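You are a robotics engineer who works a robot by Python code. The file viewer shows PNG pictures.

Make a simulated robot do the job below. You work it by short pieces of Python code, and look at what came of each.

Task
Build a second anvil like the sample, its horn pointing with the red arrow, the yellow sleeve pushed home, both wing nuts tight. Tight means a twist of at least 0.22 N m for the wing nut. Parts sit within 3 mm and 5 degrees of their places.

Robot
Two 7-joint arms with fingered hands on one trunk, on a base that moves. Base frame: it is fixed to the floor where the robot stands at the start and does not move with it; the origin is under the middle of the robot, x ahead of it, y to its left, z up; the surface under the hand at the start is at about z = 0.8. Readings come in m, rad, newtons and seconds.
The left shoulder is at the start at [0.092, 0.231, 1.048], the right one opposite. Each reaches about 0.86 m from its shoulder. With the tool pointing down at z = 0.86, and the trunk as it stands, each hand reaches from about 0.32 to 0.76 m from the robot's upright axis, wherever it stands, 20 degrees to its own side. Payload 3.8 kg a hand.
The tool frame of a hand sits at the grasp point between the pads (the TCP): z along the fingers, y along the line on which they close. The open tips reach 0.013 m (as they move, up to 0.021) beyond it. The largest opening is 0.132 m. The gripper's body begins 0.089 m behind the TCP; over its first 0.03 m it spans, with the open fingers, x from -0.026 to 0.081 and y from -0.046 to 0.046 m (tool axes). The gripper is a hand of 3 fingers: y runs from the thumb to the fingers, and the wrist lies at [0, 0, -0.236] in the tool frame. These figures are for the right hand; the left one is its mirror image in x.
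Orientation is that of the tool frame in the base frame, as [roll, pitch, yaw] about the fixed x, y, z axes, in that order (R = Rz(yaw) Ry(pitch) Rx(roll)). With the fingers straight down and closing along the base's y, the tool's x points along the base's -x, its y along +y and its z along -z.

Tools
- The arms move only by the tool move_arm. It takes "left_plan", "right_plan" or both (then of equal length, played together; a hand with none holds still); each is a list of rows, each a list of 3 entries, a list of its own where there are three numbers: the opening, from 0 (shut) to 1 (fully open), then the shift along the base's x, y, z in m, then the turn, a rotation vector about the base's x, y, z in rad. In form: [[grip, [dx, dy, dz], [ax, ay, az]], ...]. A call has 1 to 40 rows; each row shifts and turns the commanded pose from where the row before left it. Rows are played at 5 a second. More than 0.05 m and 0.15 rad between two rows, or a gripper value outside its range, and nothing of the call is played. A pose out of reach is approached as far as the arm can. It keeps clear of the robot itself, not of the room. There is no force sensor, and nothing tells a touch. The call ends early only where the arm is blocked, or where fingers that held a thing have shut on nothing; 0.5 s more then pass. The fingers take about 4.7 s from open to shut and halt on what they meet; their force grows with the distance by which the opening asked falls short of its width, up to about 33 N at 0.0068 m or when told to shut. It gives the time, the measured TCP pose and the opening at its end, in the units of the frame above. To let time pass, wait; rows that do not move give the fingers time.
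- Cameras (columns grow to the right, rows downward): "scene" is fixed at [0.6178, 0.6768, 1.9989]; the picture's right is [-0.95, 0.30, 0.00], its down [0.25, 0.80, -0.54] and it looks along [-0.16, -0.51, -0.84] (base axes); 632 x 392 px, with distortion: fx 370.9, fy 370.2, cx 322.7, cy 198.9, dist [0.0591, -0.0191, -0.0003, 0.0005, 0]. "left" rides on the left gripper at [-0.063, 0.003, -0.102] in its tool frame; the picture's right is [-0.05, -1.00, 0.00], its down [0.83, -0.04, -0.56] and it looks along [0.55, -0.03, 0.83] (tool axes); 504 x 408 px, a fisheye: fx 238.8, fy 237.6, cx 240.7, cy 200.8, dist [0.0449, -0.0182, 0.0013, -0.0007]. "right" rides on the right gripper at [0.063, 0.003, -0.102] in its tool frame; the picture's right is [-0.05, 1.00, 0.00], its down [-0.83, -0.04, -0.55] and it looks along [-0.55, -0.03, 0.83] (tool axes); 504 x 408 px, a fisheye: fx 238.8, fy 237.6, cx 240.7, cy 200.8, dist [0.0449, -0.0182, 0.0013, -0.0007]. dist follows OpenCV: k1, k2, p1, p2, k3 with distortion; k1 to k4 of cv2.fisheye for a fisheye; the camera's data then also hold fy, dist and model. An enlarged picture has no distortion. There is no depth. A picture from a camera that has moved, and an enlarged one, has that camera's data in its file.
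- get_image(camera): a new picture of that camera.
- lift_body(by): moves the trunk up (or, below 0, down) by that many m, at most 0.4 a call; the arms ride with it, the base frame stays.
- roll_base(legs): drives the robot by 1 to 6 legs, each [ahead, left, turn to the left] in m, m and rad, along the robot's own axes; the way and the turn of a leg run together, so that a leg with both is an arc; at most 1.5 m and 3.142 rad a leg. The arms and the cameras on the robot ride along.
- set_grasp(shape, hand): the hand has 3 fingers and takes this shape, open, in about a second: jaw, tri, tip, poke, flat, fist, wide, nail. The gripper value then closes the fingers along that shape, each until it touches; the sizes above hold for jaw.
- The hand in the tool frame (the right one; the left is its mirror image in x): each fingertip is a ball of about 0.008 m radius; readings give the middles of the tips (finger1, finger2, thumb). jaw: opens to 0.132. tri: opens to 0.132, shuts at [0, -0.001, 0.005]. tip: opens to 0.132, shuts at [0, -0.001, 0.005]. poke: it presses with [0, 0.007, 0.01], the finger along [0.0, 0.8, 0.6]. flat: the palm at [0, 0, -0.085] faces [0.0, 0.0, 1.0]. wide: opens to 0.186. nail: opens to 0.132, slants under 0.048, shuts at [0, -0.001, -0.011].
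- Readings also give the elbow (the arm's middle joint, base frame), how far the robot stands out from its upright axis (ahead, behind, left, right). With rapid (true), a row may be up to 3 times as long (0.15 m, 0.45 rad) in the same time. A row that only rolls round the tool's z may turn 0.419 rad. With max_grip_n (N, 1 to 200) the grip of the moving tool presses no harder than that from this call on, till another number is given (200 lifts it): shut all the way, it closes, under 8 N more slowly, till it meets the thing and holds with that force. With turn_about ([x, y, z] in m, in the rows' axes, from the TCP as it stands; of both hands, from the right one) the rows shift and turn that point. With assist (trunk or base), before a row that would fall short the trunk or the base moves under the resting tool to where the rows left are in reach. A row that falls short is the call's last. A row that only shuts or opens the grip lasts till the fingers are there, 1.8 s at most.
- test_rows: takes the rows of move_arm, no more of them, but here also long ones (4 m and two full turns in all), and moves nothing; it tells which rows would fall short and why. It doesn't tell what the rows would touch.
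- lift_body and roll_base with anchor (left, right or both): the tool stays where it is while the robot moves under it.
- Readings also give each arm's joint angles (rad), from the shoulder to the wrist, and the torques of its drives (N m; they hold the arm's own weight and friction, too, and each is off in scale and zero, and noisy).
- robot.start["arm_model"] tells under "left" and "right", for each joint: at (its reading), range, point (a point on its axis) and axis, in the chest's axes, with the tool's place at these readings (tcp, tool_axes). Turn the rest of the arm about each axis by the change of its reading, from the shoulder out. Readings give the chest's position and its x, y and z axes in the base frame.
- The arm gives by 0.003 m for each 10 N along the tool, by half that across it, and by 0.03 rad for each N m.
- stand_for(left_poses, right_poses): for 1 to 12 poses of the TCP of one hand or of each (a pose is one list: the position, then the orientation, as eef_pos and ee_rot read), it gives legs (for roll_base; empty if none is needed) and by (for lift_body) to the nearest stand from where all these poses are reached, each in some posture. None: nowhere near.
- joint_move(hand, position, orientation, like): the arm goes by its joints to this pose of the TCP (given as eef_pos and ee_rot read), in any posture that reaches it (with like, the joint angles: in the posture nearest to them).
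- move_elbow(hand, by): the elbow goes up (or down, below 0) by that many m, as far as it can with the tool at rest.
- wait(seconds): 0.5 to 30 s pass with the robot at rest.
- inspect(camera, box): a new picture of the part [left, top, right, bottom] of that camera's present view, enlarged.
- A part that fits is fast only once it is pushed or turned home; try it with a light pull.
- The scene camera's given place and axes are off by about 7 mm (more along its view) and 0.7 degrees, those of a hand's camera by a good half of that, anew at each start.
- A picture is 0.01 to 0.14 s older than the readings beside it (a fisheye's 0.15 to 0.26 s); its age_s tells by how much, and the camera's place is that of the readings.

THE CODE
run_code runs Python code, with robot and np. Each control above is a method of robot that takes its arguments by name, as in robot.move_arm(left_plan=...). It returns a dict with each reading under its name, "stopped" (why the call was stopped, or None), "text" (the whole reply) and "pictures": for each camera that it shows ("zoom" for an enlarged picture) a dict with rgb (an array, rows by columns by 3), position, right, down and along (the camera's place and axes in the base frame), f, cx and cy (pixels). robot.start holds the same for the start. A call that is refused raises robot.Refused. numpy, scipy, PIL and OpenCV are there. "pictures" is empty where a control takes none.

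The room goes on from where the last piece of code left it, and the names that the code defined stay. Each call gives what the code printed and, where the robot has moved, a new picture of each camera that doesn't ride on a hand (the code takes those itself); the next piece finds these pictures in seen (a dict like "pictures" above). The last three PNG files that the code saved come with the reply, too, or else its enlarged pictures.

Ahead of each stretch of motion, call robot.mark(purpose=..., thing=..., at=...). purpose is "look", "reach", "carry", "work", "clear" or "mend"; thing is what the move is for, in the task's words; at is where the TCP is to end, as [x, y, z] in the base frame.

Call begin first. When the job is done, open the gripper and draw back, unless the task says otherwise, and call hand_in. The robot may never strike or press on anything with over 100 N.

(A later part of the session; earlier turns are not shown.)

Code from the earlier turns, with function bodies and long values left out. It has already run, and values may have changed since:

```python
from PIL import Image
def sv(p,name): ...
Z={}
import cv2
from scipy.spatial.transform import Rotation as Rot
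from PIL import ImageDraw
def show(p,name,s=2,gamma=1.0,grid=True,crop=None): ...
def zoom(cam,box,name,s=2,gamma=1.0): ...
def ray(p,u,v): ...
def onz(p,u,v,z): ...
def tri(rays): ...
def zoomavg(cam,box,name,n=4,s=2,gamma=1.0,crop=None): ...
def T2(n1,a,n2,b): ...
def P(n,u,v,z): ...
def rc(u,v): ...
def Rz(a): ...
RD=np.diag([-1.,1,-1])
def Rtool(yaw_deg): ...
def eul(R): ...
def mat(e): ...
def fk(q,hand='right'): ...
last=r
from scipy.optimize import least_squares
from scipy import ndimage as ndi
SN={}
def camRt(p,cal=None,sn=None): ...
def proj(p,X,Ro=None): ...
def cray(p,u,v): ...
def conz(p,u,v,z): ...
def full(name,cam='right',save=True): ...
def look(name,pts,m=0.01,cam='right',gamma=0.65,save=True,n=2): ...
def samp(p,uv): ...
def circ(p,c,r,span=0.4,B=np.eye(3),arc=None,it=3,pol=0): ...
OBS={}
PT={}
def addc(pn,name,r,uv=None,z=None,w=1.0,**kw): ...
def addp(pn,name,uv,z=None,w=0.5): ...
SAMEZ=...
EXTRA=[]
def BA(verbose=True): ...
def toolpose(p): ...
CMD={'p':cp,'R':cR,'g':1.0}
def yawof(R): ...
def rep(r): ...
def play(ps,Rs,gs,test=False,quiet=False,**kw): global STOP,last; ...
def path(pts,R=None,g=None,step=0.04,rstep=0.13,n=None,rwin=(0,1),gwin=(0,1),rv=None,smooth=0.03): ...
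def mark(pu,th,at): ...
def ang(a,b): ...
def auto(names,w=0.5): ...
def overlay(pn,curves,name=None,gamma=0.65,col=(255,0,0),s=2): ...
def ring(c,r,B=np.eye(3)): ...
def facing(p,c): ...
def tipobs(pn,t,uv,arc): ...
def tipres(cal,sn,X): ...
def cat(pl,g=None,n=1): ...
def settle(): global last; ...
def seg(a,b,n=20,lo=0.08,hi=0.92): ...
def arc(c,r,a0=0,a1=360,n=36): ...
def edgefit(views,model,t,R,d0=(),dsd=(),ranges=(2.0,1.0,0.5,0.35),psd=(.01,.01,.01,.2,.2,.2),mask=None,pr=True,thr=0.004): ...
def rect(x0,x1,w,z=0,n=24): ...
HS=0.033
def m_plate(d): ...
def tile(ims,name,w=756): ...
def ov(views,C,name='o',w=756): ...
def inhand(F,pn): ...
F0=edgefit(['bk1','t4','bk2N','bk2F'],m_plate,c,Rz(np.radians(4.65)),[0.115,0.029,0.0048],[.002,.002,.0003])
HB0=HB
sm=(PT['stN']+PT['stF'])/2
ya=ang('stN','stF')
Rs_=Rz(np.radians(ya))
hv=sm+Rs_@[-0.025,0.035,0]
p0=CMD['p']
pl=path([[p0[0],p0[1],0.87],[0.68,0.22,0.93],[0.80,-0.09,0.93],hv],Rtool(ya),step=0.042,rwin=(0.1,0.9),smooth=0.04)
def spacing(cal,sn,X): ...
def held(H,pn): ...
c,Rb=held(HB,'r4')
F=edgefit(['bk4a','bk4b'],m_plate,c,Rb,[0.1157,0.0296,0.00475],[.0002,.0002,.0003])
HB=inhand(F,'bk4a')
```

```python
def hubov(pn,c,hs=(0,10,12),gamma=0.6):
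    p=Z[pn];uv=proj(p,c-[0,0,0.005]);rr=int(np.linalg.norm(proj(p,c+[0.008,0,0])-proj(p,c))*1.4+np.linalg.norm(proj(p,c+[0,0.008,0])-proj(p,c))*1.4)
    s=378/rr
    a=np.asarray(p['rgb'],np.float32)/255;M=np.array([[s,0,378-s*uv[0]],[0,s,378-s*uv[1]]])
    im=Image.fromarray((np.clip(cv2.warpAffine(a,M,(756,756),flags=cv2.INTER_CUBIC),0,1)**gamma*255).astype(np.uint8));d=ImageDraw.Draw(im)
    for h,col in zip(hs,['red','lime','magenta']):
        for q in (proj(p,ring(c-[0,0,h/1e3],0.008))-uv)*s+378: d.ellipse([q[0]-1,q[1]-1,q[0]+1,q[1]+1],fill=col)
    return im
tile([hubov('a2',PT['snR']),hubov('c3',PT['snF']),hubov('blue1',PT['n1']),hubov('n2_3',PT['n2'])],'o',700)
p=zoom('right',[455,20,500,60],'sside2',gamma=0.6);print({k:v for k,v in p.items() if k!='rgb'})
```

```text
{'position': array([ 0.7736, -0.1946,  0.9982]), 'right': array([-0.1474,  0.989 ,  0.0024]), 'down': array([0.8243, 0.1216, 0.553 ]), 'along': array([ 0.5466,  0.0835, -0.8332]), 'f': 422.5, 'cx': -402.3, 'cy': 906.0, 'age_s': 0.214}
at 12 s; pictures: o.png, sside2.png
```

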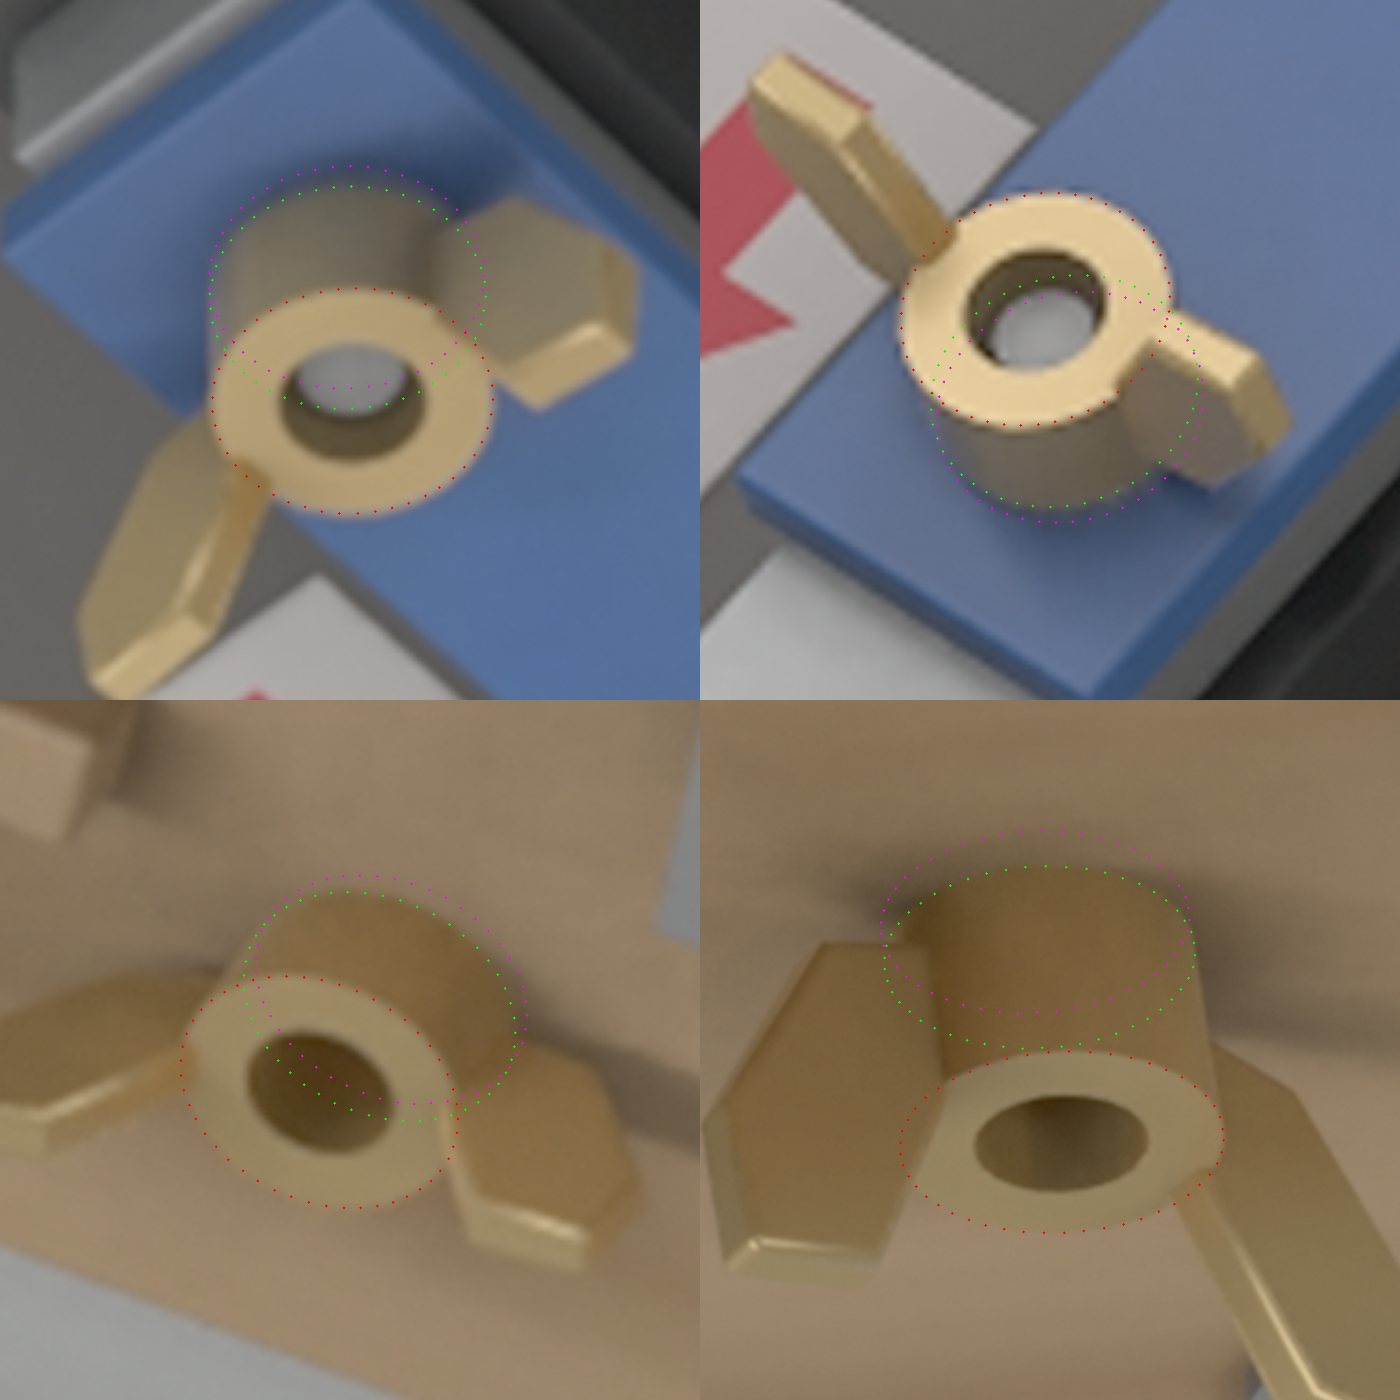

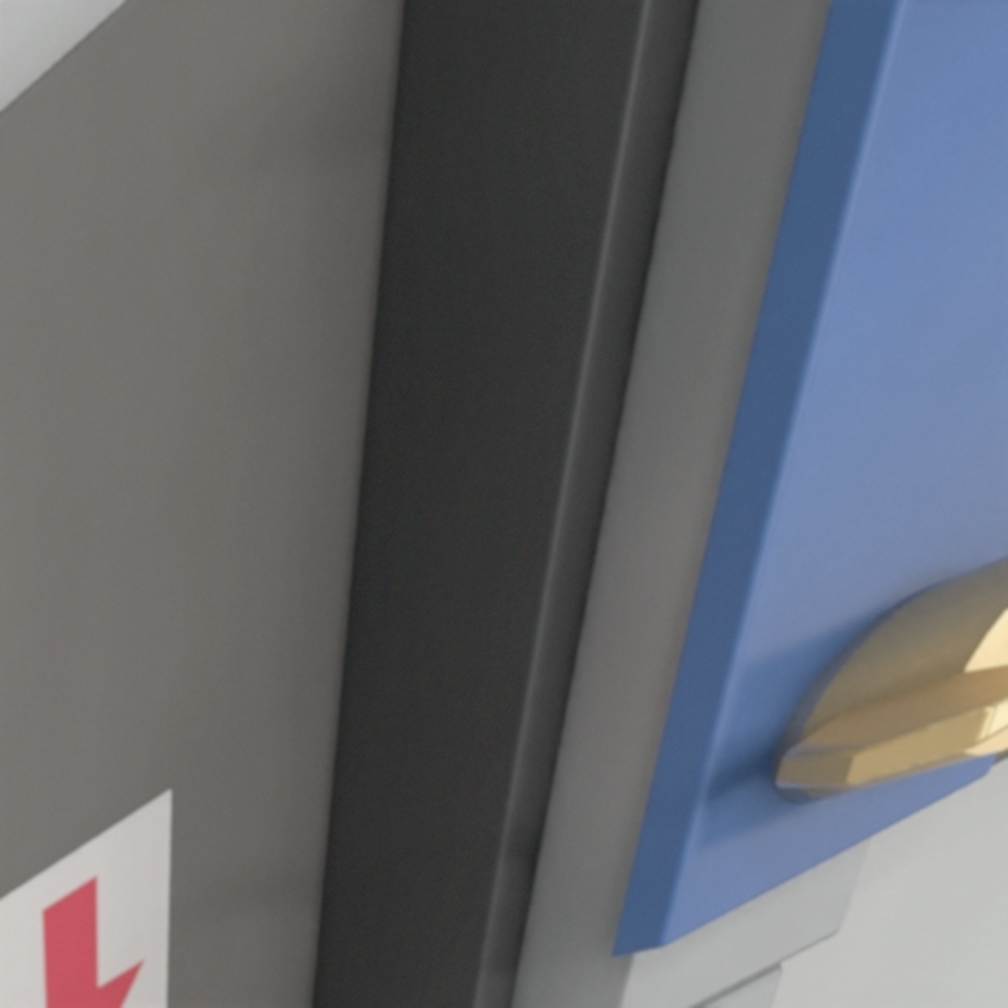

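```python
p=zoomavg('right',[478,45,498,65],'ss3',n=8,gamma=0.7);print({k:v for k,v in p.items() if k in('f','cx','cy')})
def cropup(p,box,w=756,lo=None):
    a=np.asarray(p['rgb'],np.float32)[box[1]:box[3],box[0]:box[2]]
    a=(a-a.min())/(np.percentile(a,97)-a.min());a=np.clip(a,0,1)**0.8
    return Image.fromarray((a*255).astype(np.uint8)).resize((w,w),Image.BICUBIC)
tile([cropup(Z['ss3'],[364,270,504,410]),cropup(Z['a2'],[220,230,320,330]),cropup(Z['c3'],[245,80,345,180]),cropup(Z['c2'],[265,170,365,270])],'o',700)
def T2c(n1,a,n2,b): return tri([cray(Z[n1],a[0]/2-.25,a[1]/2-.25),cray(Z[n2],b[0]/2-.25,b[1]/2-.25)])
for n,(a,b) in {'blk bot':((918,520),(489,199)),'blk top':((895,426),(491,287)),'bar bot':((825,461),(514,348)),'blue top':((812,402),(544,417)),'blue top2':((629,289),(375,545))}.items(): print(n,*T2c('c2',a,'a2',b))
for n,(a,b) in {'blk top f':((583,556),(459,281)),'bar sh top':((527,499),(455,352)),'bar sh top2':((379,403),(331,443)),'blue f':((612,413),(425,328)),'sl1':((190,613),(474,571)),'sl2':((333,706),(590,497))}.items(): print(n,*T2c('c3',a,'b',b))
```

```text
{'f': 446.6, 'cx': -453.9, 'cy': 957.5}
blk bot [ 0.6122 -0.0634  0.8152] [0.00015367499281015003, 0.00015367499281029]
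blk top [ 0.6122 -0.0635  0.8364] [0.0002184183457074429, 0.00021841834570743762]
bar bot [ 0.621  -0.061   0.8368] [0.000270625834886627, 0.00027062583488649965]
blue top [ 0.6204 -0.058   0.8538] [0.00014963655874569696, 0.00014963655874575556]
blue top2 [ 0.6376 -0.0791  0.8542] [0.00021851383617124305, 0.00021851383617112812]
blk top f [0.7018 0.0091 0.8367] [1.3663103964318133e-05, 1.3663103963983543e-05]
bar sh top [0.7054 0.0069 0.8475] [0.0004564493962546157, 0.00045644939625465197]
bar sh top2 [ 0.719  -0.0093  0.8491] [7.031838201630193e-05, 7.031838201653744e-05]
blue f [0.6945 0.0021 0.8541] [0.0003017677295920072, 0.00030176772959184347]
sl1 [0.7433 0.011  0.8497] [1.3048190579459616e-05, 1.3048190579781165e-05]
sl2 [0.7304 0.0264 0.8492] [0.00018112867463327122, 0.0001811286746331167]
at 12 s; pictures: ss3.png, o.png
```

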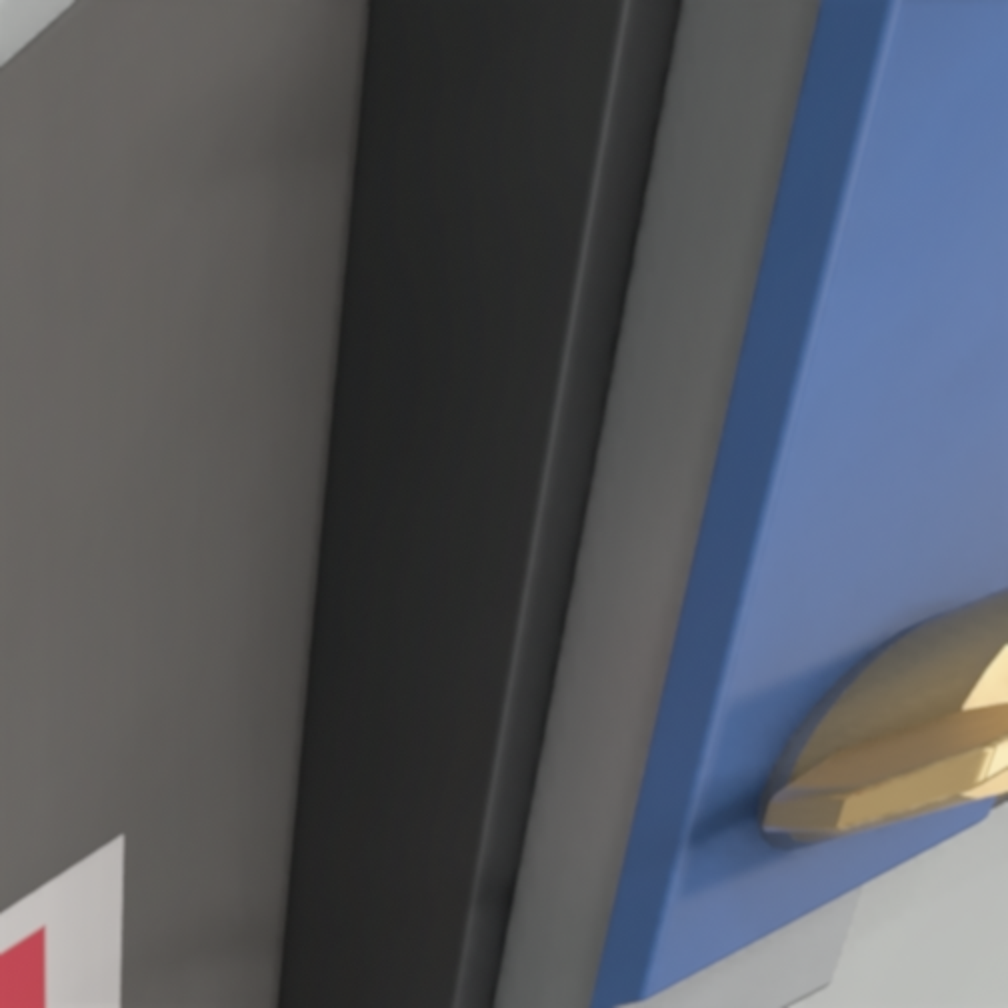

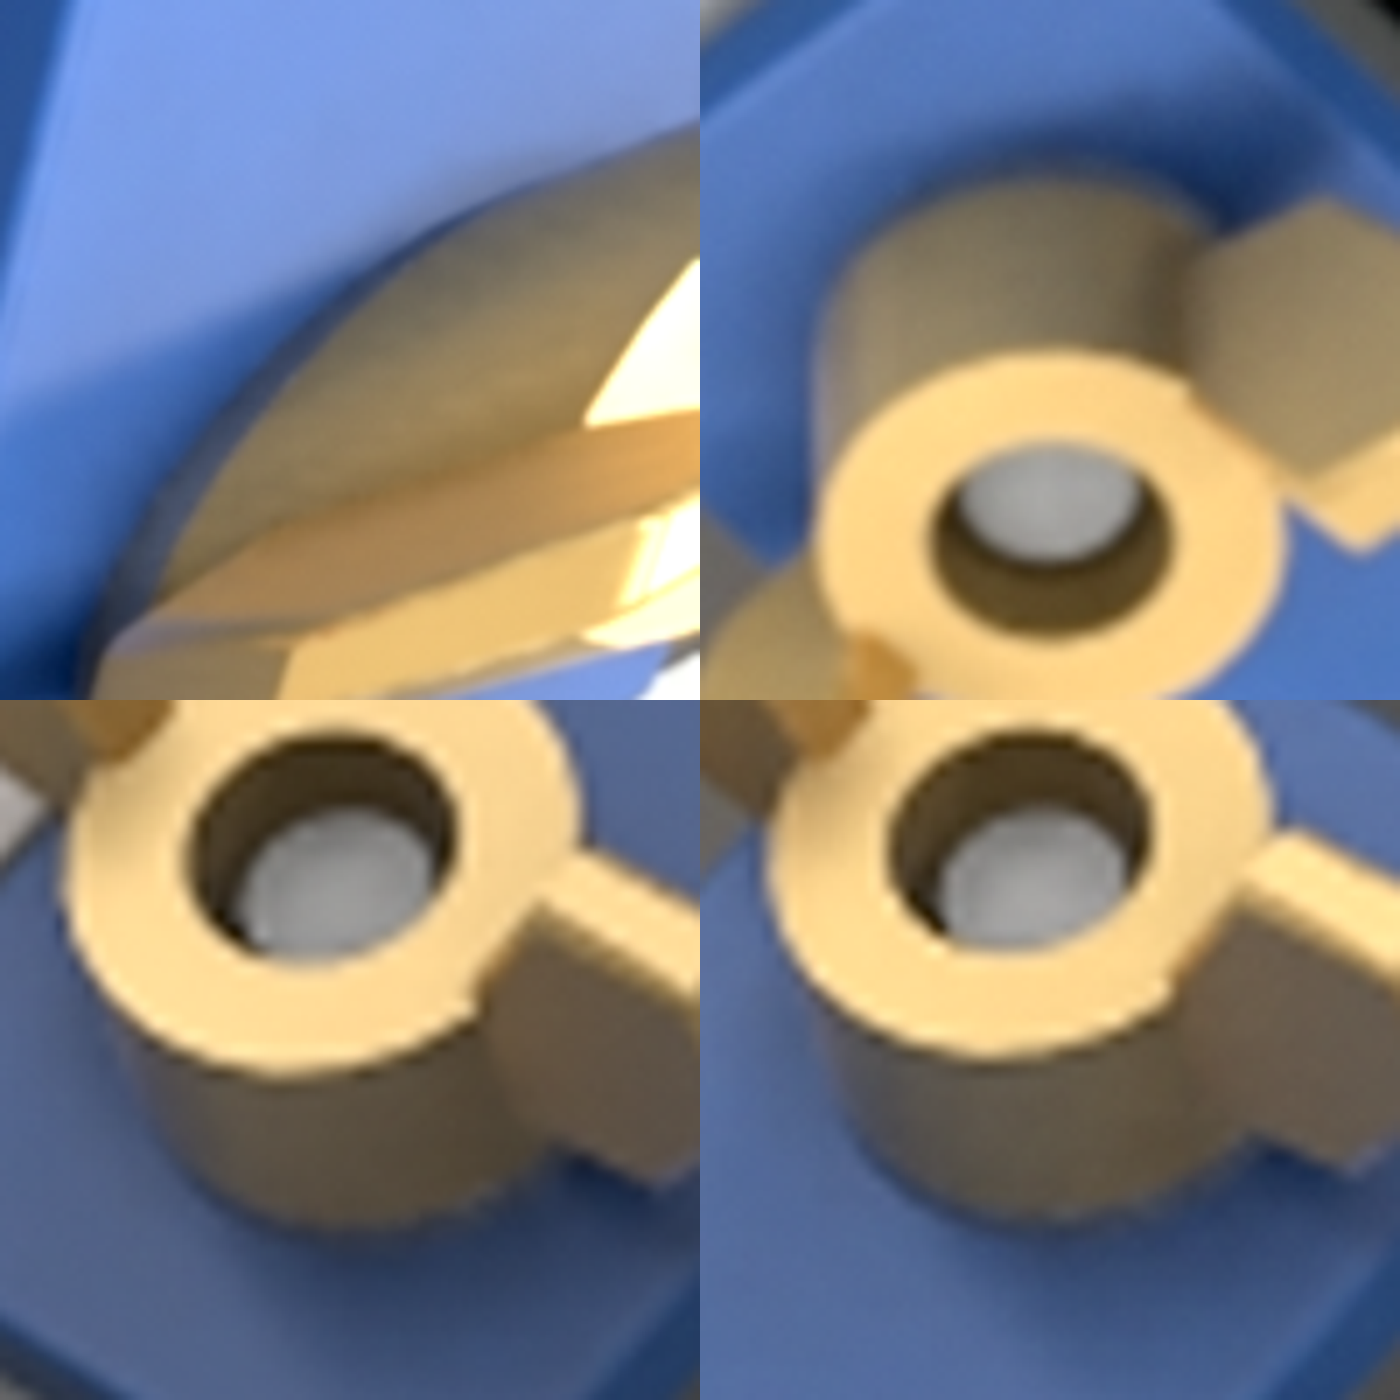

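```python
def m_block(d): return m_plate(d)+[seg([-0.058,-0.015,-0.0217],[-0.058,0.015,-0.0217],14),arc([-HS,0,-0.0217],0.0048,-40,40,12)]
c,Rb=held(HB0,'r3');F3=edgefit(['bk3a','bk3b'],m_block,c,Rb,[0.1157,0.0296,0.00475],[.0002,.0002,.0003],ranges=(0.8,0.5,0.35));H3=inhand(F3,'r3')
c,Rb=held(H3,'r4');F=edgefit(['bk4a','bk4b'],m_block,c,Rb,[0.1157,0.0296,0.00475],[.0002,.0002,.0003],ranges=(0.8,0.5,0.35));HB=inhand(F,'r4')
def relgoal(t,R,tg,Rg):
    D=Rg@R.T;return tg+D@(CMD['p']-t),D@CMD['R']
sm=(PT['stN']+PT['stF'])/2;ya=ang('stN','stF');Rs_=Rz(np.radians(ya))
e3=eul(F3['R']);e4=eul(F['R']);Rdeb=mat([e4[0]-e3[0]*0.5,e4[1]-e3[1],e4[2]])
tdeb=F['t']+[0.0002,0,0.8304-F3['t'][2]]
gp,gR=relgoal(tdeb,Rdeb,sm+[0,0,0.022+0.003],Rs_);print(gp,np.degrees(eul(gR@RD)))
ov(['bk4a','bk4b'],F['C'])
```

```text
fit t [0.6493 0.3306 0.8305] rpy deg [-0.33  0.3   4.62] dims [116.05  29.77   4.76] n 166 med 0.037 mm sd [0.02 0.01 0.04 2.82 0.78 0.33]
in hand t mm [-1.02 -0.19  5.09] rpy [ 0.03  0.39 -0.18]
fit t [ 0.8348 -0.1846  0.9009] rpy deg [ 0.08  0.15 11.34] dims [116.13  29.84   4.91] n 165 med 0.049 mm sd [0.02 0.01 0.05 2.97 0.73 0.33]
in hand t mm [-1.    0.13  4.89] rpy [-0.07  0.09 -0.14]
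[ 0.8677 -0.2121  0.8835] [-0.2396  0.1485 11.7064]
at 12 s; pictures: o.png
```

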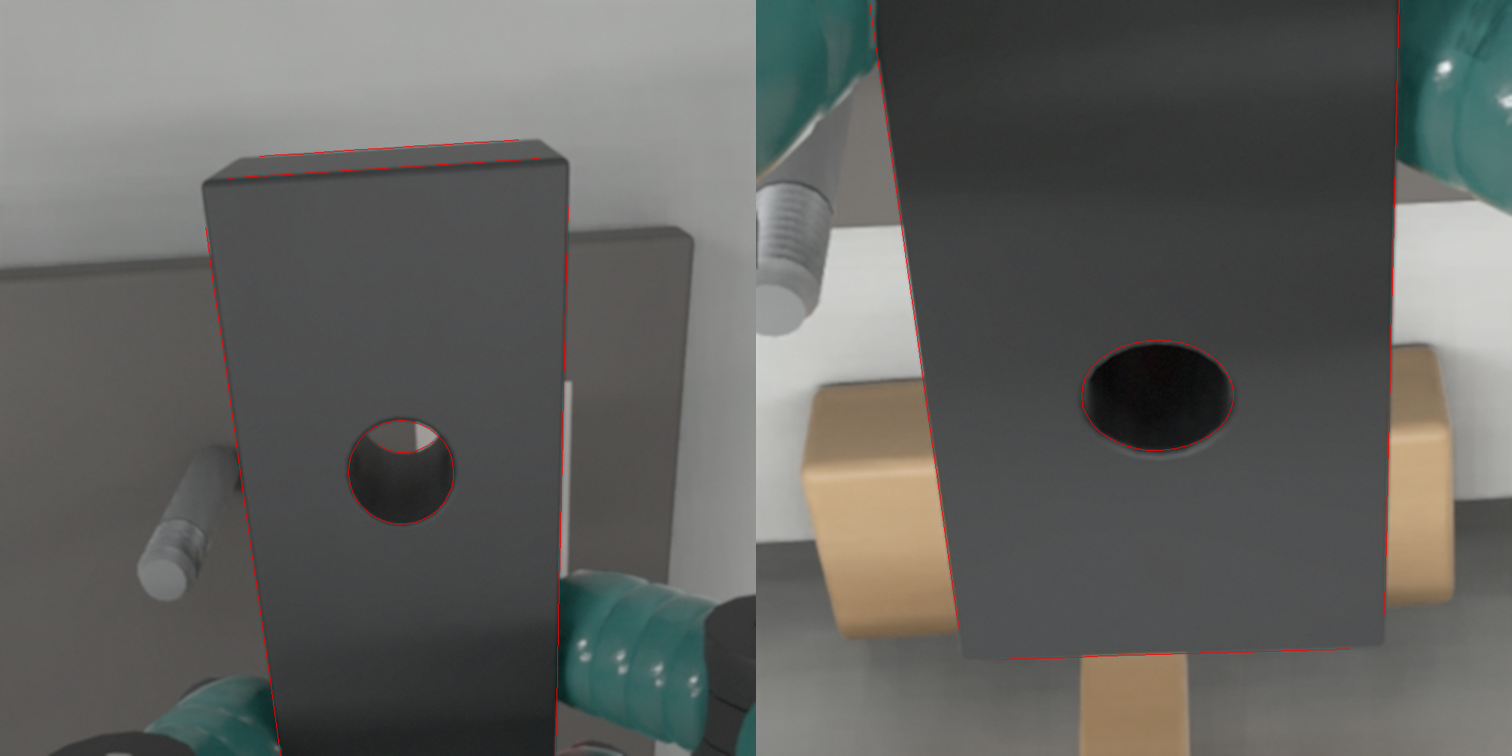

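```python
pl=path([gp+[0,0,0.007],gp],gR,step=0.014,smooth=0.008)
play(*cat(pl))
c,Rb=held(HB,full('r5')and'r5');print(toolpose(Z['r5']),c-sm,np.degrees(eul(Rb)))
look('h5',c+Rb@[-HS,0,-0.01],0.008,save=False);look('lab5',[PT['l1'],PT['l2'],PT['l3'],PT['l4']],0.006,save=False)
ov(['h5','lab5'],[ring(PT['stN'],0.003),ring(c+Rb@[-HS,0,-0.022],0.0048),[PT[n] for n in ['l1','l2','l3','l4','l1']]])
```

```text
t 14.0 stopped None | pos [ 0.8675 -0.211   0.8834] err mm [-0.2  1.1 -0.1] rot err mrad [-4. -1. -3.] yaw 11.6 w 0.0268
   q [2.21, 2.33, -1.721, 1.492, 1.754, -1.625, -1.398] tau [0.45, -0.16, 9.25, -0.86, -0.13, 0.04, 0.09] tips [[0.0124, 0.0197, 0.0048], [-0.0113, 0.0199, 0.0046], [0.0, -0.0202, 0.0026]]
(array([ 0.8678, -0.2109,  0.8842]), array([[-0.9801, -0.1983,  0.002 ],
       [-0.1983,  0.9801, -0.0085],
       [-0.0003, -0.0087, -1.    ]])) [-0.0001  0.0022  0.0268] [-0.5684  0.0774 11.2964]
at 14 s; pictures: scene, r5.png, o.png
```

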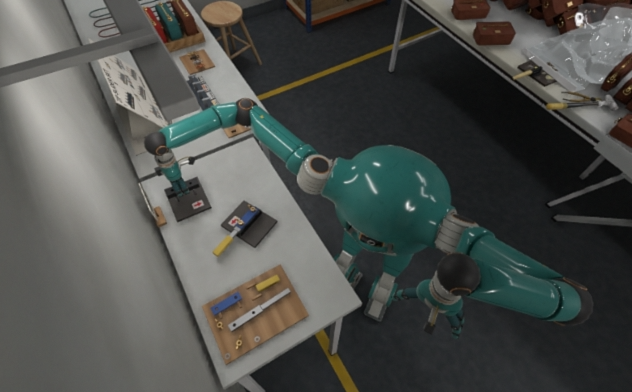

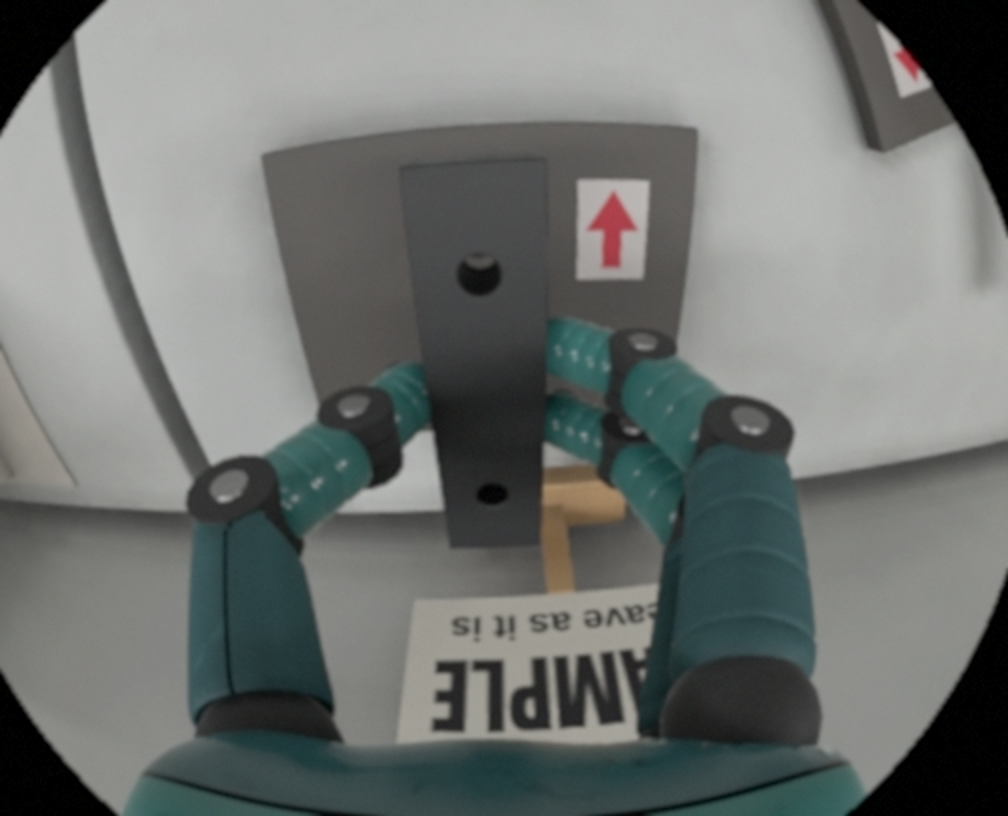

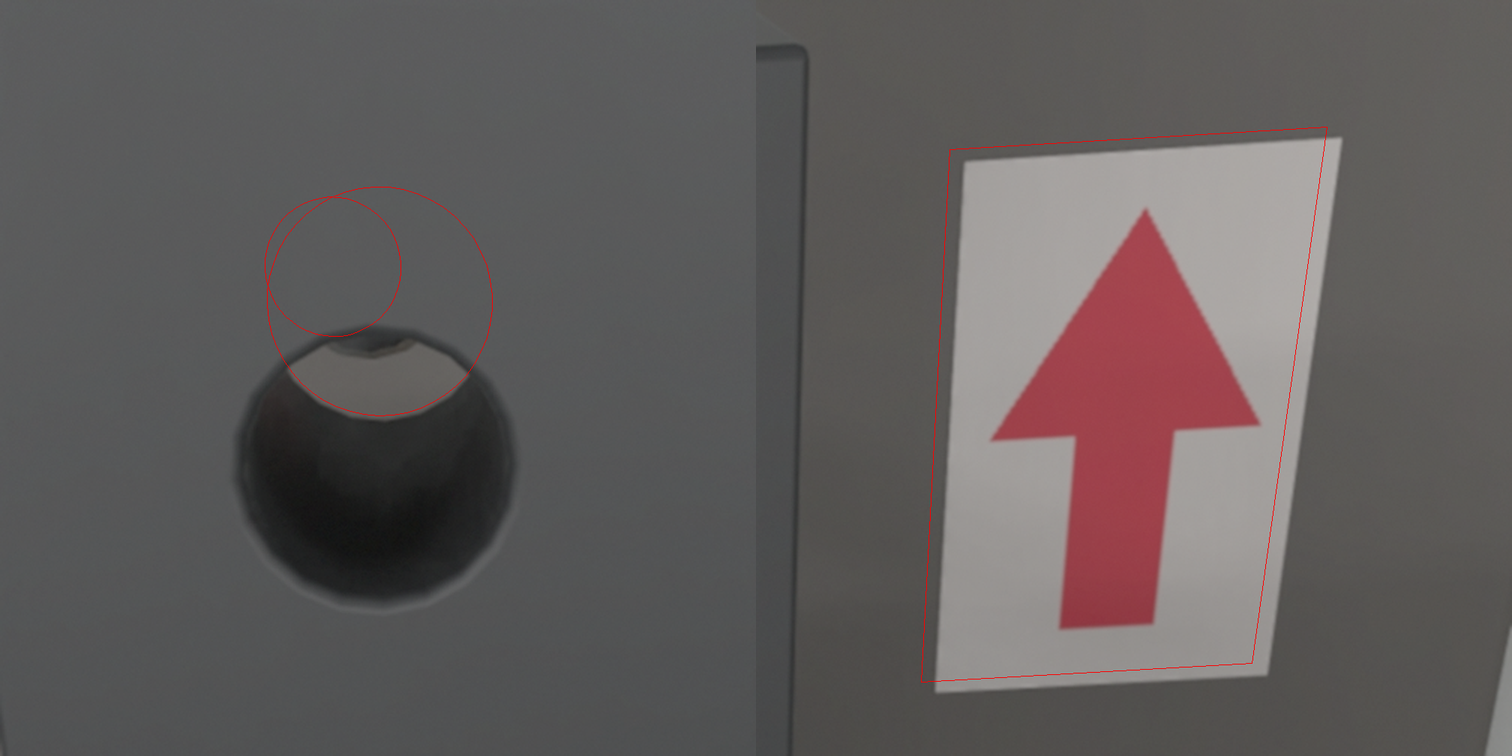

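```python
B0=np.array([sm[0],sm[1],0.8148]);BR=Rs_.copy()
def bw(x,y,z=0): return B0+BR@np.array([x,y,z],float)
print([BR.T@(PT[n]-B0) for n in ['l1','l2','l3','l4','stN']])
def lab(d): 
    x0,x1,y0,y1=d;z=0.0002
    return [seg([x0,y0,z],[x1,y0,z],14),seg([x0,y1,z],[x1,y1,z],14),seg([x0,y0,z],[x0,y1,z],14),seg([x1,y0,z],[x1,y1,z],14)]
def m_base5(d):
    return lab(d[:4])+[seg([-d[4],s*d[5],-0.0003],[0.06,s*d[5],-0.0003],30,0.03,0.9) for s in(-1,1)]+[seg([-d[4],s*0.03,-0.0005],[-d[4],s*d[5],-0.0005],16) for s in(-1,1)]
look('pl5a',[bw(-0.065,-0.08),bw(-0.065,-0.03),bw(-0.02,-0.08)],0.006,save=False)
look('pl5b',[bw(-0.065,0.08),bw(-0.065,0.03),bw(-0.02,0.08)],0.006,save=False)
look('pl5c',[bw(-0.02,-0.08),bw(0.06,-0.08)],0.006,save=False)
vs=['lab5','pl5a','pl5b','pl5c']
FB=edgefit(vs,m_base5,B0,BR,[-0.0443,-0.0062,0.0355,0.0617,0.065,0.08],[.001]*4+[.0001,.00005],ranges=(3,1.5,0.7,0.4),psd=(.001,.001,.001,.002,.002,.002))
ov(vs,FB['C'],w=600)
print('block in base',FB['R'].T@(c-FB['t']),np.degrees(eul(FB['R'].T@Rb)))
def m_base0(d): return lab(d[:4])+[arc([s*HS,0,d[4]],0.003,n=20) for s in(-1,1)]
F_=edgefit(['b1','studs0','rbase','st4N','st4F'],m_base0,B0,BR,[-0.0443,-0.0062,0.0355,0.0617,0.0475],[.001]*5,ranges=(0.7,0.4,0.4),psd=(.001,.001,.001,.0002,.0002,.002))
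```

```text
[array([-0.0443,  0.0356,  0.0001]), array([-0.0443,  0.0617,  0.0002]), array([-0.0062,  0.0615,  0.    ]), array([-0.0062,  0.0354,  0.0002]), array([-0.033 ,  0.    ,  0.0475])]
fit t [ 0.8669 -0.2118  0.8147] rpy deg [ 0.02  0.   11.53] dims [-43.87  -5.51  35.18  61.46  65.01  80.  ] n 175 med 0.021 mm sd [0.1  0.07 0.11 1.94 0.88 0.2 ]
block in base [0.0001 0.0009 0.0745] [-0.5896  0.0753 -0.2334]
fit t [ 0.8669 -0.2131  0.8145] rpy deg [ 0.    0.   11.56] dims [-44.23  -5.94  34.96  61.27  47.88] n 328 med 0.061 mm sd [0.02 0.02 0.03 0.2  0.19 0.41]
at 14 s; pictures: o.png
```

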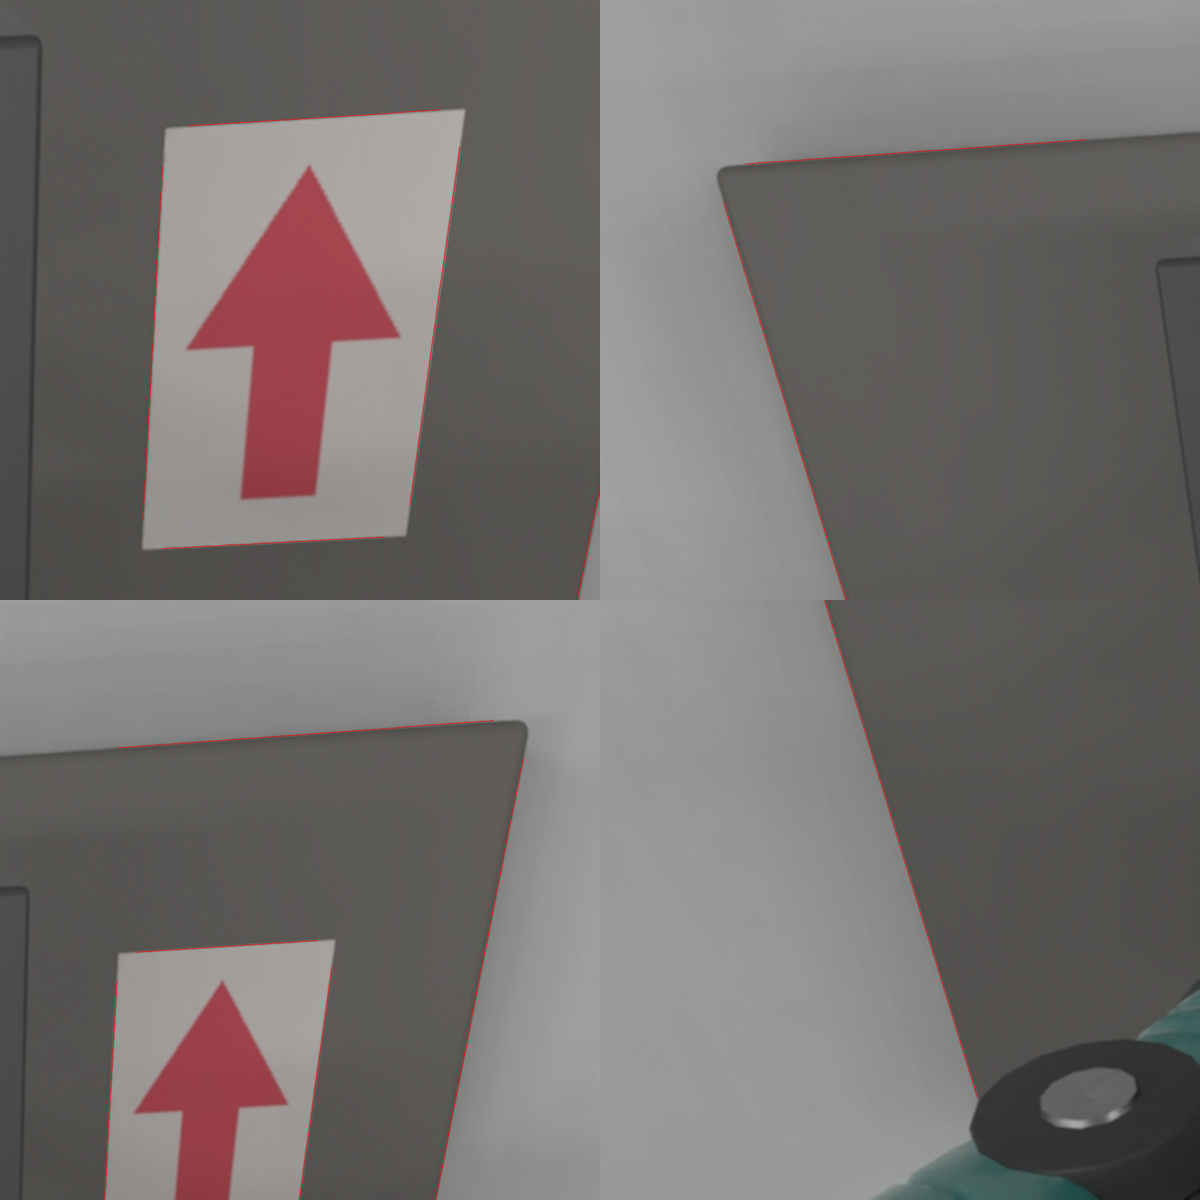

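```python
gR=Rot.from_rotvec(BR@np.radians([0.35,0,0.15])).as_matrix()@CMD['R']
gp=CMD['p']+BR@[0,-0.0006,0]
play([gp-[0,0,z] for z in (0.002,0.004,0.0065,0.009,0.012,0.012)],[gR]*6,[0]*6)
LAB=[-0.0441,-0.0057,0.0351,0.0614]
def m_base(d): return m_base5(LAB+[0.065,0.08])[:6]
def baseloc(tag,show_=False):
    vs=[tag+s for s in 'lac']
    look(vs[0],[bw(x,y) for x in LAB[:2] for y in (LAB[2],0.08)],0.005,save=False,n=1)
    look(vs[1],[bw(-0.065,-0.08),bw(-0.02,-0.08)],0.008,save=False,n=1)
    look(vs[2],[bw(-0.02,-0.08),bw(0.06,-0.08)],0.006,save=False,n=1)
    FB=edgefit(vs,m_base,B0,BR,ranges=(3,1.5,0.7,0.4),psd=(.001,.001,.001,.002,.002,.002))
    if show_: ov(vs,FB['C'],'ob',w=500)
    return FB
def inbase(F,FB):
    t=FB['R'].T@(F['t']-FB['t']);e=np.degrees(eul(FB['R'].T@F['R']));print('in base mm',np.round(t*1e3,2),'rpy',np.round(e,2));return t,e
def blockfit(tag):
    global HB
    full('r'+tag,save=False);c,Rb=held(HB,'r'+tag)
    look(tag+'ka',[c+Rb@[-0.05,0,0],c+Rb@[-0.02,0,0]],0.018,save=False);look(tag+'kb',[c+Rb@[0.05,0,0],c+Rb@[0.02,0,0]],0.018,save=False)
    F=edgefit([tag+'ka',tag+'kb'],m_block,c,Rb,[0.116,0.0298,0.0048],[.0002,.0002,.0003],ranges=(0.8,0.5,0.35));HB=inhand(F,'r'+tag)
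    ov([tag+'ka',tag+'kb'],F['C']);return F
F=blockfit('6');FB=baseloc('6');inbase(F,FB)
```

```text
t 15.3 stopped None | pos [ 0.8674 -0.213   0.8707] err mm [-0.5 -0.3 -0.8] rot err mrad [-0.  4.  4.] yaw 12.1 w 0.0264
   q [2.208, 2.33, -1.759, 1.484, 1.77, -1.59, -1.421] tau [0.56, -0.74, 9.18, -1.0, -0.04, 0.09, 0.04] tips [[0.0124, 0.0197, 0.0048], [-0.0113, 0.0199, 0.0046], [0.0, -0.0202, 0.0026]]
fit t [ 0.8672 -0.2114  0.8779] rpy deg [ 1.27  0.32 11.91] dims [116.08  29.85   4.84] n 163 med 0.046 mm sd [0.02 0.01 0.04 3.3  0.74 0.32]
in hand t mm [-1.04  0.19  4.97] rpy [ 1.07  0.11 -0.16]
fit t [ 0.8679 -0.2108  0.8134] rpy deg [-0.1   0.06 11.6 ] dims [] n 105 med 0.019 mm sd [0.03 0.03 0.03 0.73 0.97 0.5 ]
in base mm [-0.91 -0.58 64.49] rpy [1.38 0.26 0.31]
at 15 s; pictures: scene, o.png
```

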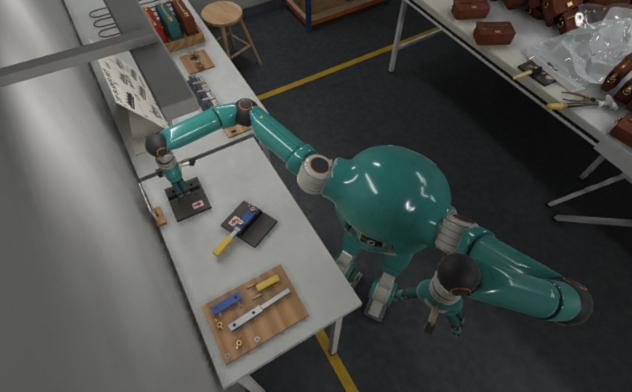

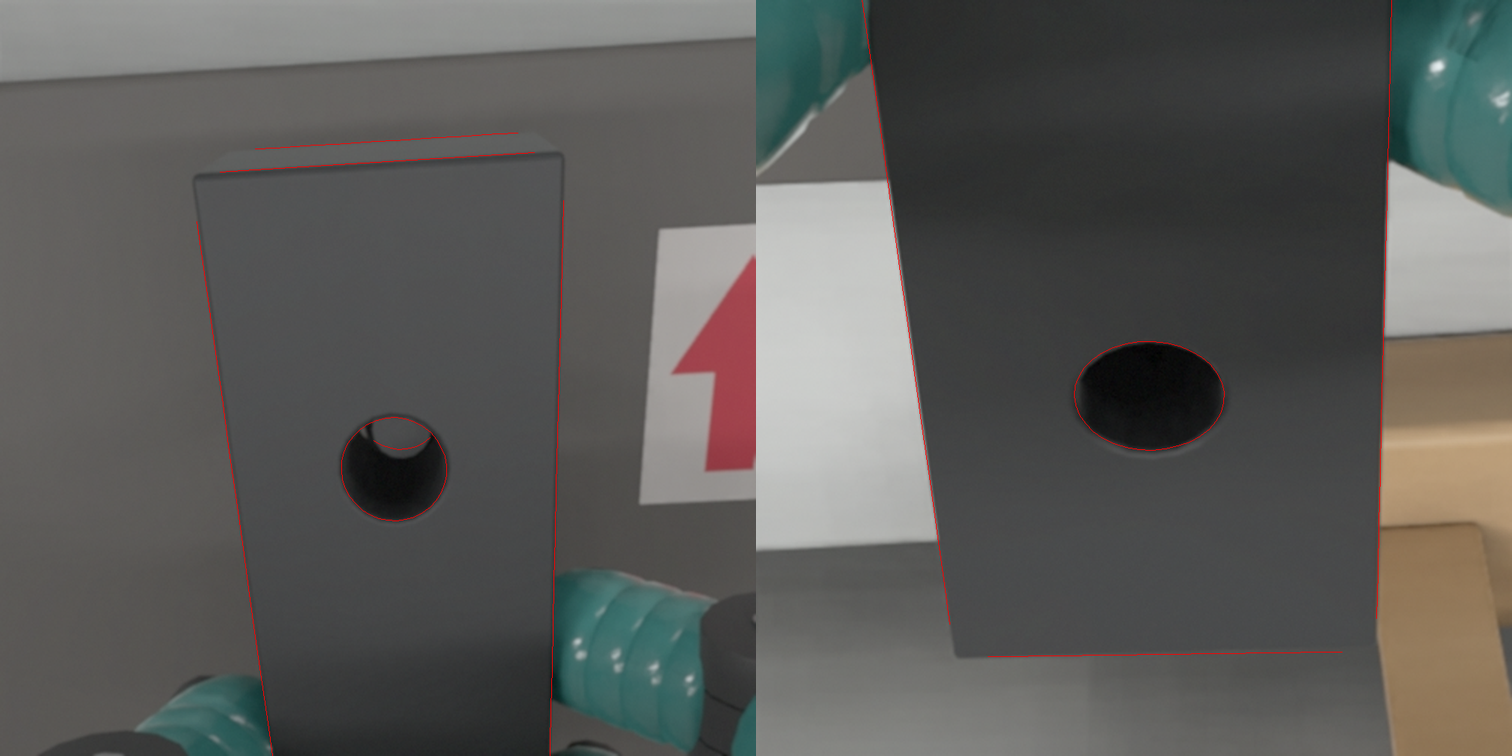

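```python
gp=CMD['p']+BR@[0.0004,0.0003,0];gp[2]=0.8325
gR=Rot.from_rotvec(BR@np.radians([-0.15,-0.1,-0.2])).as_matrix()@CMD['R']
play(*cat(path([gp],gR,step=0.008),n=3))
F=blockfit('7');FB=baseloc('7');inbase(F,FB)
```

```text
t 17.3 stopped None | pos [ 0.8695 -0.2124  0.8324] err mm [ 1.3 -0.1 -0.1] rot err mrad [ 3.  2. -1.] yaw 11.6 w 0.0264
   q [2.232, 2.33, -1.892, 1.51, 1.763, -1.473, -1.407] tau [0.37, -1.61, 8.45, -1.22, -0.03, 0.08, -0.09] tips [[0.0124, 0.0197, 0.0048], [-0.0113, 0.0199, 0.0046], [0.0, -0.0202, 0.0026]]
fit t [ 0.8663 -0.213   0.8384] rpy deg [-0.11  0.22 11.58] dims [115.45  29.6    4.9 ] n 160 med 0.109 mm sd [0.02 0.02 0.05 3.38 0.95 0.42]
in hand t mm [-1.42  0.24  5.43] rpy [-0.05  0.19 -0.11]
fit t [ 0.867  -0.2127  0.8144] rpy deg [-0.18  0.1  11.65] dims [] n 101 med 0.022 mm sd [0.03 0.03 0.03 0.59 0.82 0.55]
in base mm [-0.75 -0.22 23.98] rpy [ 0.07  0.12 -0.07]
at 17 s; pictures: scene, o.png
```

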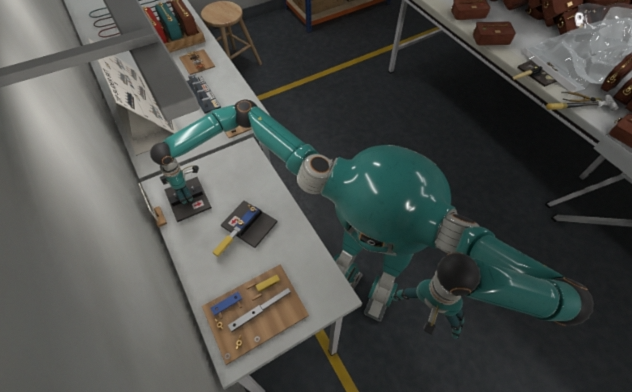

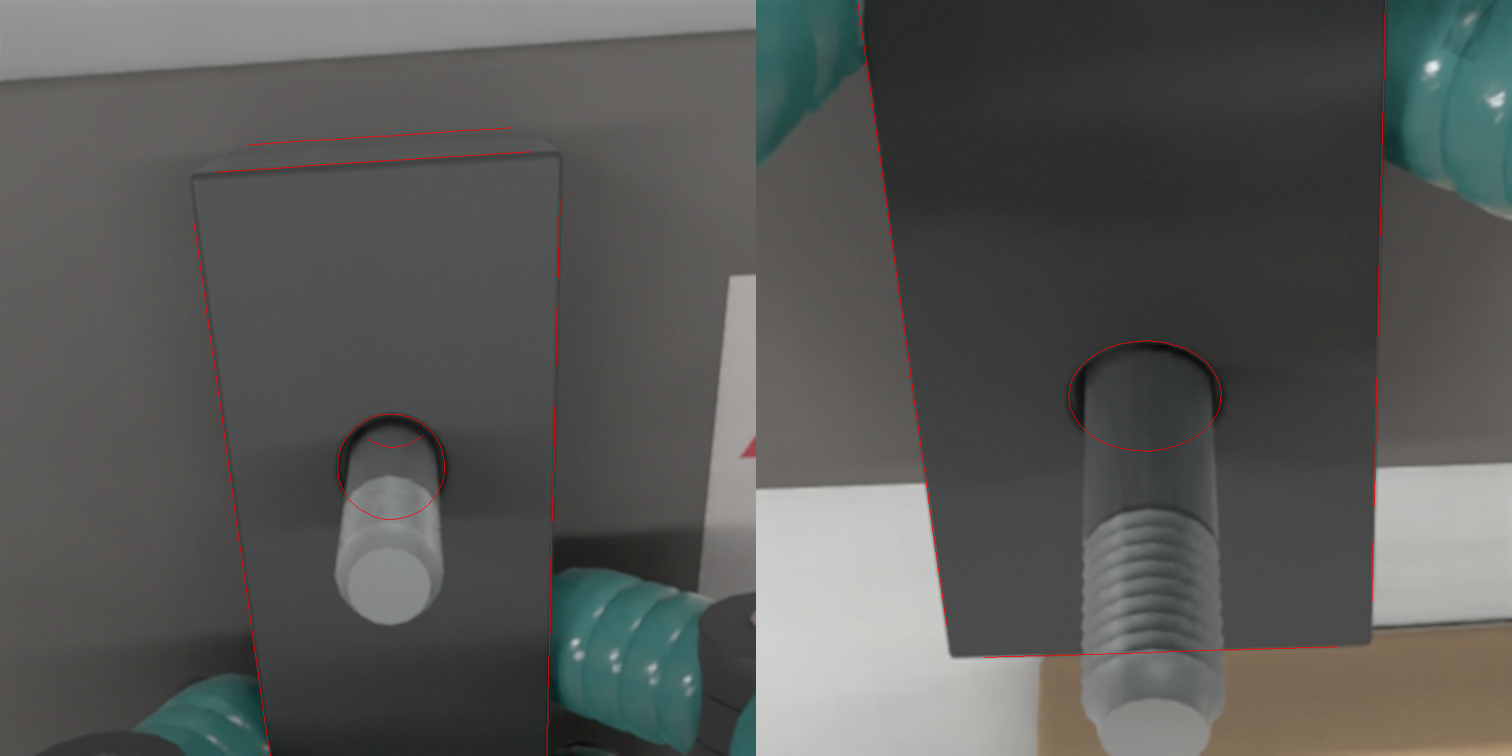

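```python
look('st7N',PT['stN'],0.006,save=False);look('st7F',PT['stF'],0.006,save=False)
addc('st7N','stN',0.003,w=0.4,span=0.3);addc('st7F','stF',0.003,w=0.4,span=0.3)
def linefit(p,a,b,rg=0.0006):
    X=seg(a,b,30);uv=proj(p,X);t=uv[-1]-uv[0];t/=np.linalg.norm(t);n=np.array([-t[1],t[0]]);R,o=camRt(p)
    s=np.linspace(-1,1,81)*max(3,rg*p['f']/((X[15]-o)@R[:,2]))
    I=samp(p,uv[:,None,:]+n*s[None,:,None])**(1/0.7);g=np.linalg.norm(ndi.gaussian_filter1d(I,0.7/(s[1]-s[0]),axis=1,order=1,mode='nearest'),axis=2)
    q=uv+n*s[g.argmax(1)][:,None];vx,vy,x0,y0=cv2.fitLine(q.astype(np.float32),cv2.DIST_HUBER,0,0.01,0.01).ravel()
    return np.cross([x0,y0,1],[x0+vx*100,y0+vy*100,1])
def quad(pn,names,Xs,w=1,rg=0.0006):
    Ls=[linefit(Z[pn],Xs[i],Xs[(i+1)%4],rg) for i in range(4)]
    for i,n in enumerate(names):
        q=np.cross(Ls[i-1],Ls[i]);OBS[(pn,n)]=(q[:2]/q[2],w)
LN=['l1','l2','l3','l4']
def labpts(FB): return [FB['t']+FB['R']@[x,y,0.0002] for x,y in [(LAB[0],LAB[2]),(LAB[0],LAB[3]),(LAB[1],LAB[3]),(LAB[1],LAB[2])]]
quad('7l',LN,labpts(FB))
FB5=edgefit(['lab5','pl5a','pl5b','pl5c'],m_base,B0,BR,ranges=(3,1.5,0.7,0.4),psd=(.001,.001,.001,.002,.002,.002));quad('lab5',LN,labpts(FB5))
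for pn in ['b1','rbase','s1']: quad(pn,LN,[PT[n] for n in LN])
def square(cal,sn,X):
    u=X['stF']-X['stN'];u/=np.linalg.norm(u);v=np.cross([0,0,1],u)
    return np.array([(X['l2']-X['l1'])@u,(X['l3']-X['l4'])@u,(X['l4']-X['l1'])@v,(X['l3']-X['l2'])@v,X['l1'][2]-X['l2'][2]])/0.00003
EXTRA[:]=[tipres,spacing,square];BA()
sm=(PT['stN']+PT['stF'])/2;BR=Rz(np.radians(ang('stN','stF')));B0=np.array([sm[0],sm[1],np.mean([PT[n][2] for n in LN])-0.0002])
Lq=np.array([BR.T@(PT[n]-B0) for n in LN+['stN']]);print(B0,ang('stN','stF'),Lq*1e3)
ov(['st7N','st7F'],[ring(PT['stN'],0.003),ring(PT['stF'],0.003)])
```

```text
st7N stN [523.8 539.5] [ 0.835  -0.2193  0.8623] r 3.05 e 0.018
st7F stF [522.9 532.9] [ 0.9003 -0.2058  0.8623] r 3.04 e 0.018
fit t [ 0.8671 -0.2117  0.8147] rpy deg [-0.12 -0.02 11.53] dims [] n 142 med 0.022 mm sd [0.03 0.02 0.03 0.68 0.93 0.46]
cost 28.863045736356398 287 
scene [ 0.0486 -2.422   0.0747  8.4422  6.1112 -8.3737] 
right [  0.3213  -1.8378  -4.7975   2.7263 -10.9818  -0.782 ] +- [0.2997 0.2703 0.4385 1.0025 0.9809 0.8794]
0 [ 0.11 -0.24 -0.3  -0.97  0.17 -1.33]
1 [-0.26  0.71 -0.1   0.66  0.55  1.2 ]
2 [ 0.17 -0.08 -0.04 -0.07  0.31  0.12]
3 [-0.03 -0.34  0.6  -0.02 -0.63 -0.3 ]
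4 [ 0.19  0.71  0.26  0.5  -0.4   0.55]
5 [-0.19 -0.84 -0.29 -0.81  0.26  0.16]
7 [-0.    0.12 -0.06  0.34  0.02 -0.63]
barF [0.7769 0.3088 0.82  ] [0.4 0.4 0.6]
barN [0.7139 0.2891 0.82  ] [0.4 0.3 0.6]
bkF [0.6822 0.3332 0.8304] [0.4 0.4 0.6]
bkN [0.6164 0.3278 0.8304] [0.4 0.4 0.6]
blF [0.8215 0.2433 0.8211] [0.4 0.4 0.6]
blN [0.7582 0.2246 0.8211] [0.4 0.4 0.6]
l1 [ 0.8167 -0.1872  0.815 ] [0.4 0.4 0.5]
l2 [ 0.8114 -0.1616  0.815 ] [0.4 0.4 0.5]
l3 [ 0.8488 -0.1539  0.815 ] [0.4 0.4 0.5]
l4 [ 0.8541 -0.1795  0.815 ] [0.4 0.4 0.5]
n1 [0.8204 0.2936 0.8182] [0.5 0.4 0.6]
n2 [0.7723 0.364  0.8182] [0.4 0.4 0.6]
sl1 [ 0.7094 -0.0821  0.815 ] [0.4 0.4 0.5]
sl2 [ 0.7389 -0.058   0.8153] [0.5 0.4 0.7]
sl3 [ 0.7224 -0.0381  0.8152] [0.5 0.4 0.7]
snF [ 0.692  -0.0176  0.8661] [0.4 0.3 0.5]
snR [ 0.6407 -0.0592  0.8661] [0.4 0.4 0.5]
stF [ 0.8993 -0.2059  0.8629] [0.4 0.4 0.5]
stN [ 0.8347 -0.2192  0.8629] [0.4 0.4 0.5]
w1 [0.7194 0.3678 0.8098] [0.4 0.4 0.6]
w2 [0.8128 0.3883 0.8098] [0.5 0.4 0.6]
[ 0.867  -0.2125  0.8148] 11.608502099148822 [[-44.2104  34.9535   0.2061]
 [-44.2115  61.0978   0.205 ]
 [ -6.0329  61.0964   0.1861]
 [ -6.0338  34.9531   0.2027]
 [-32.9998  -0.      48.1102]]
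at 17 s; pictures: o.png
```

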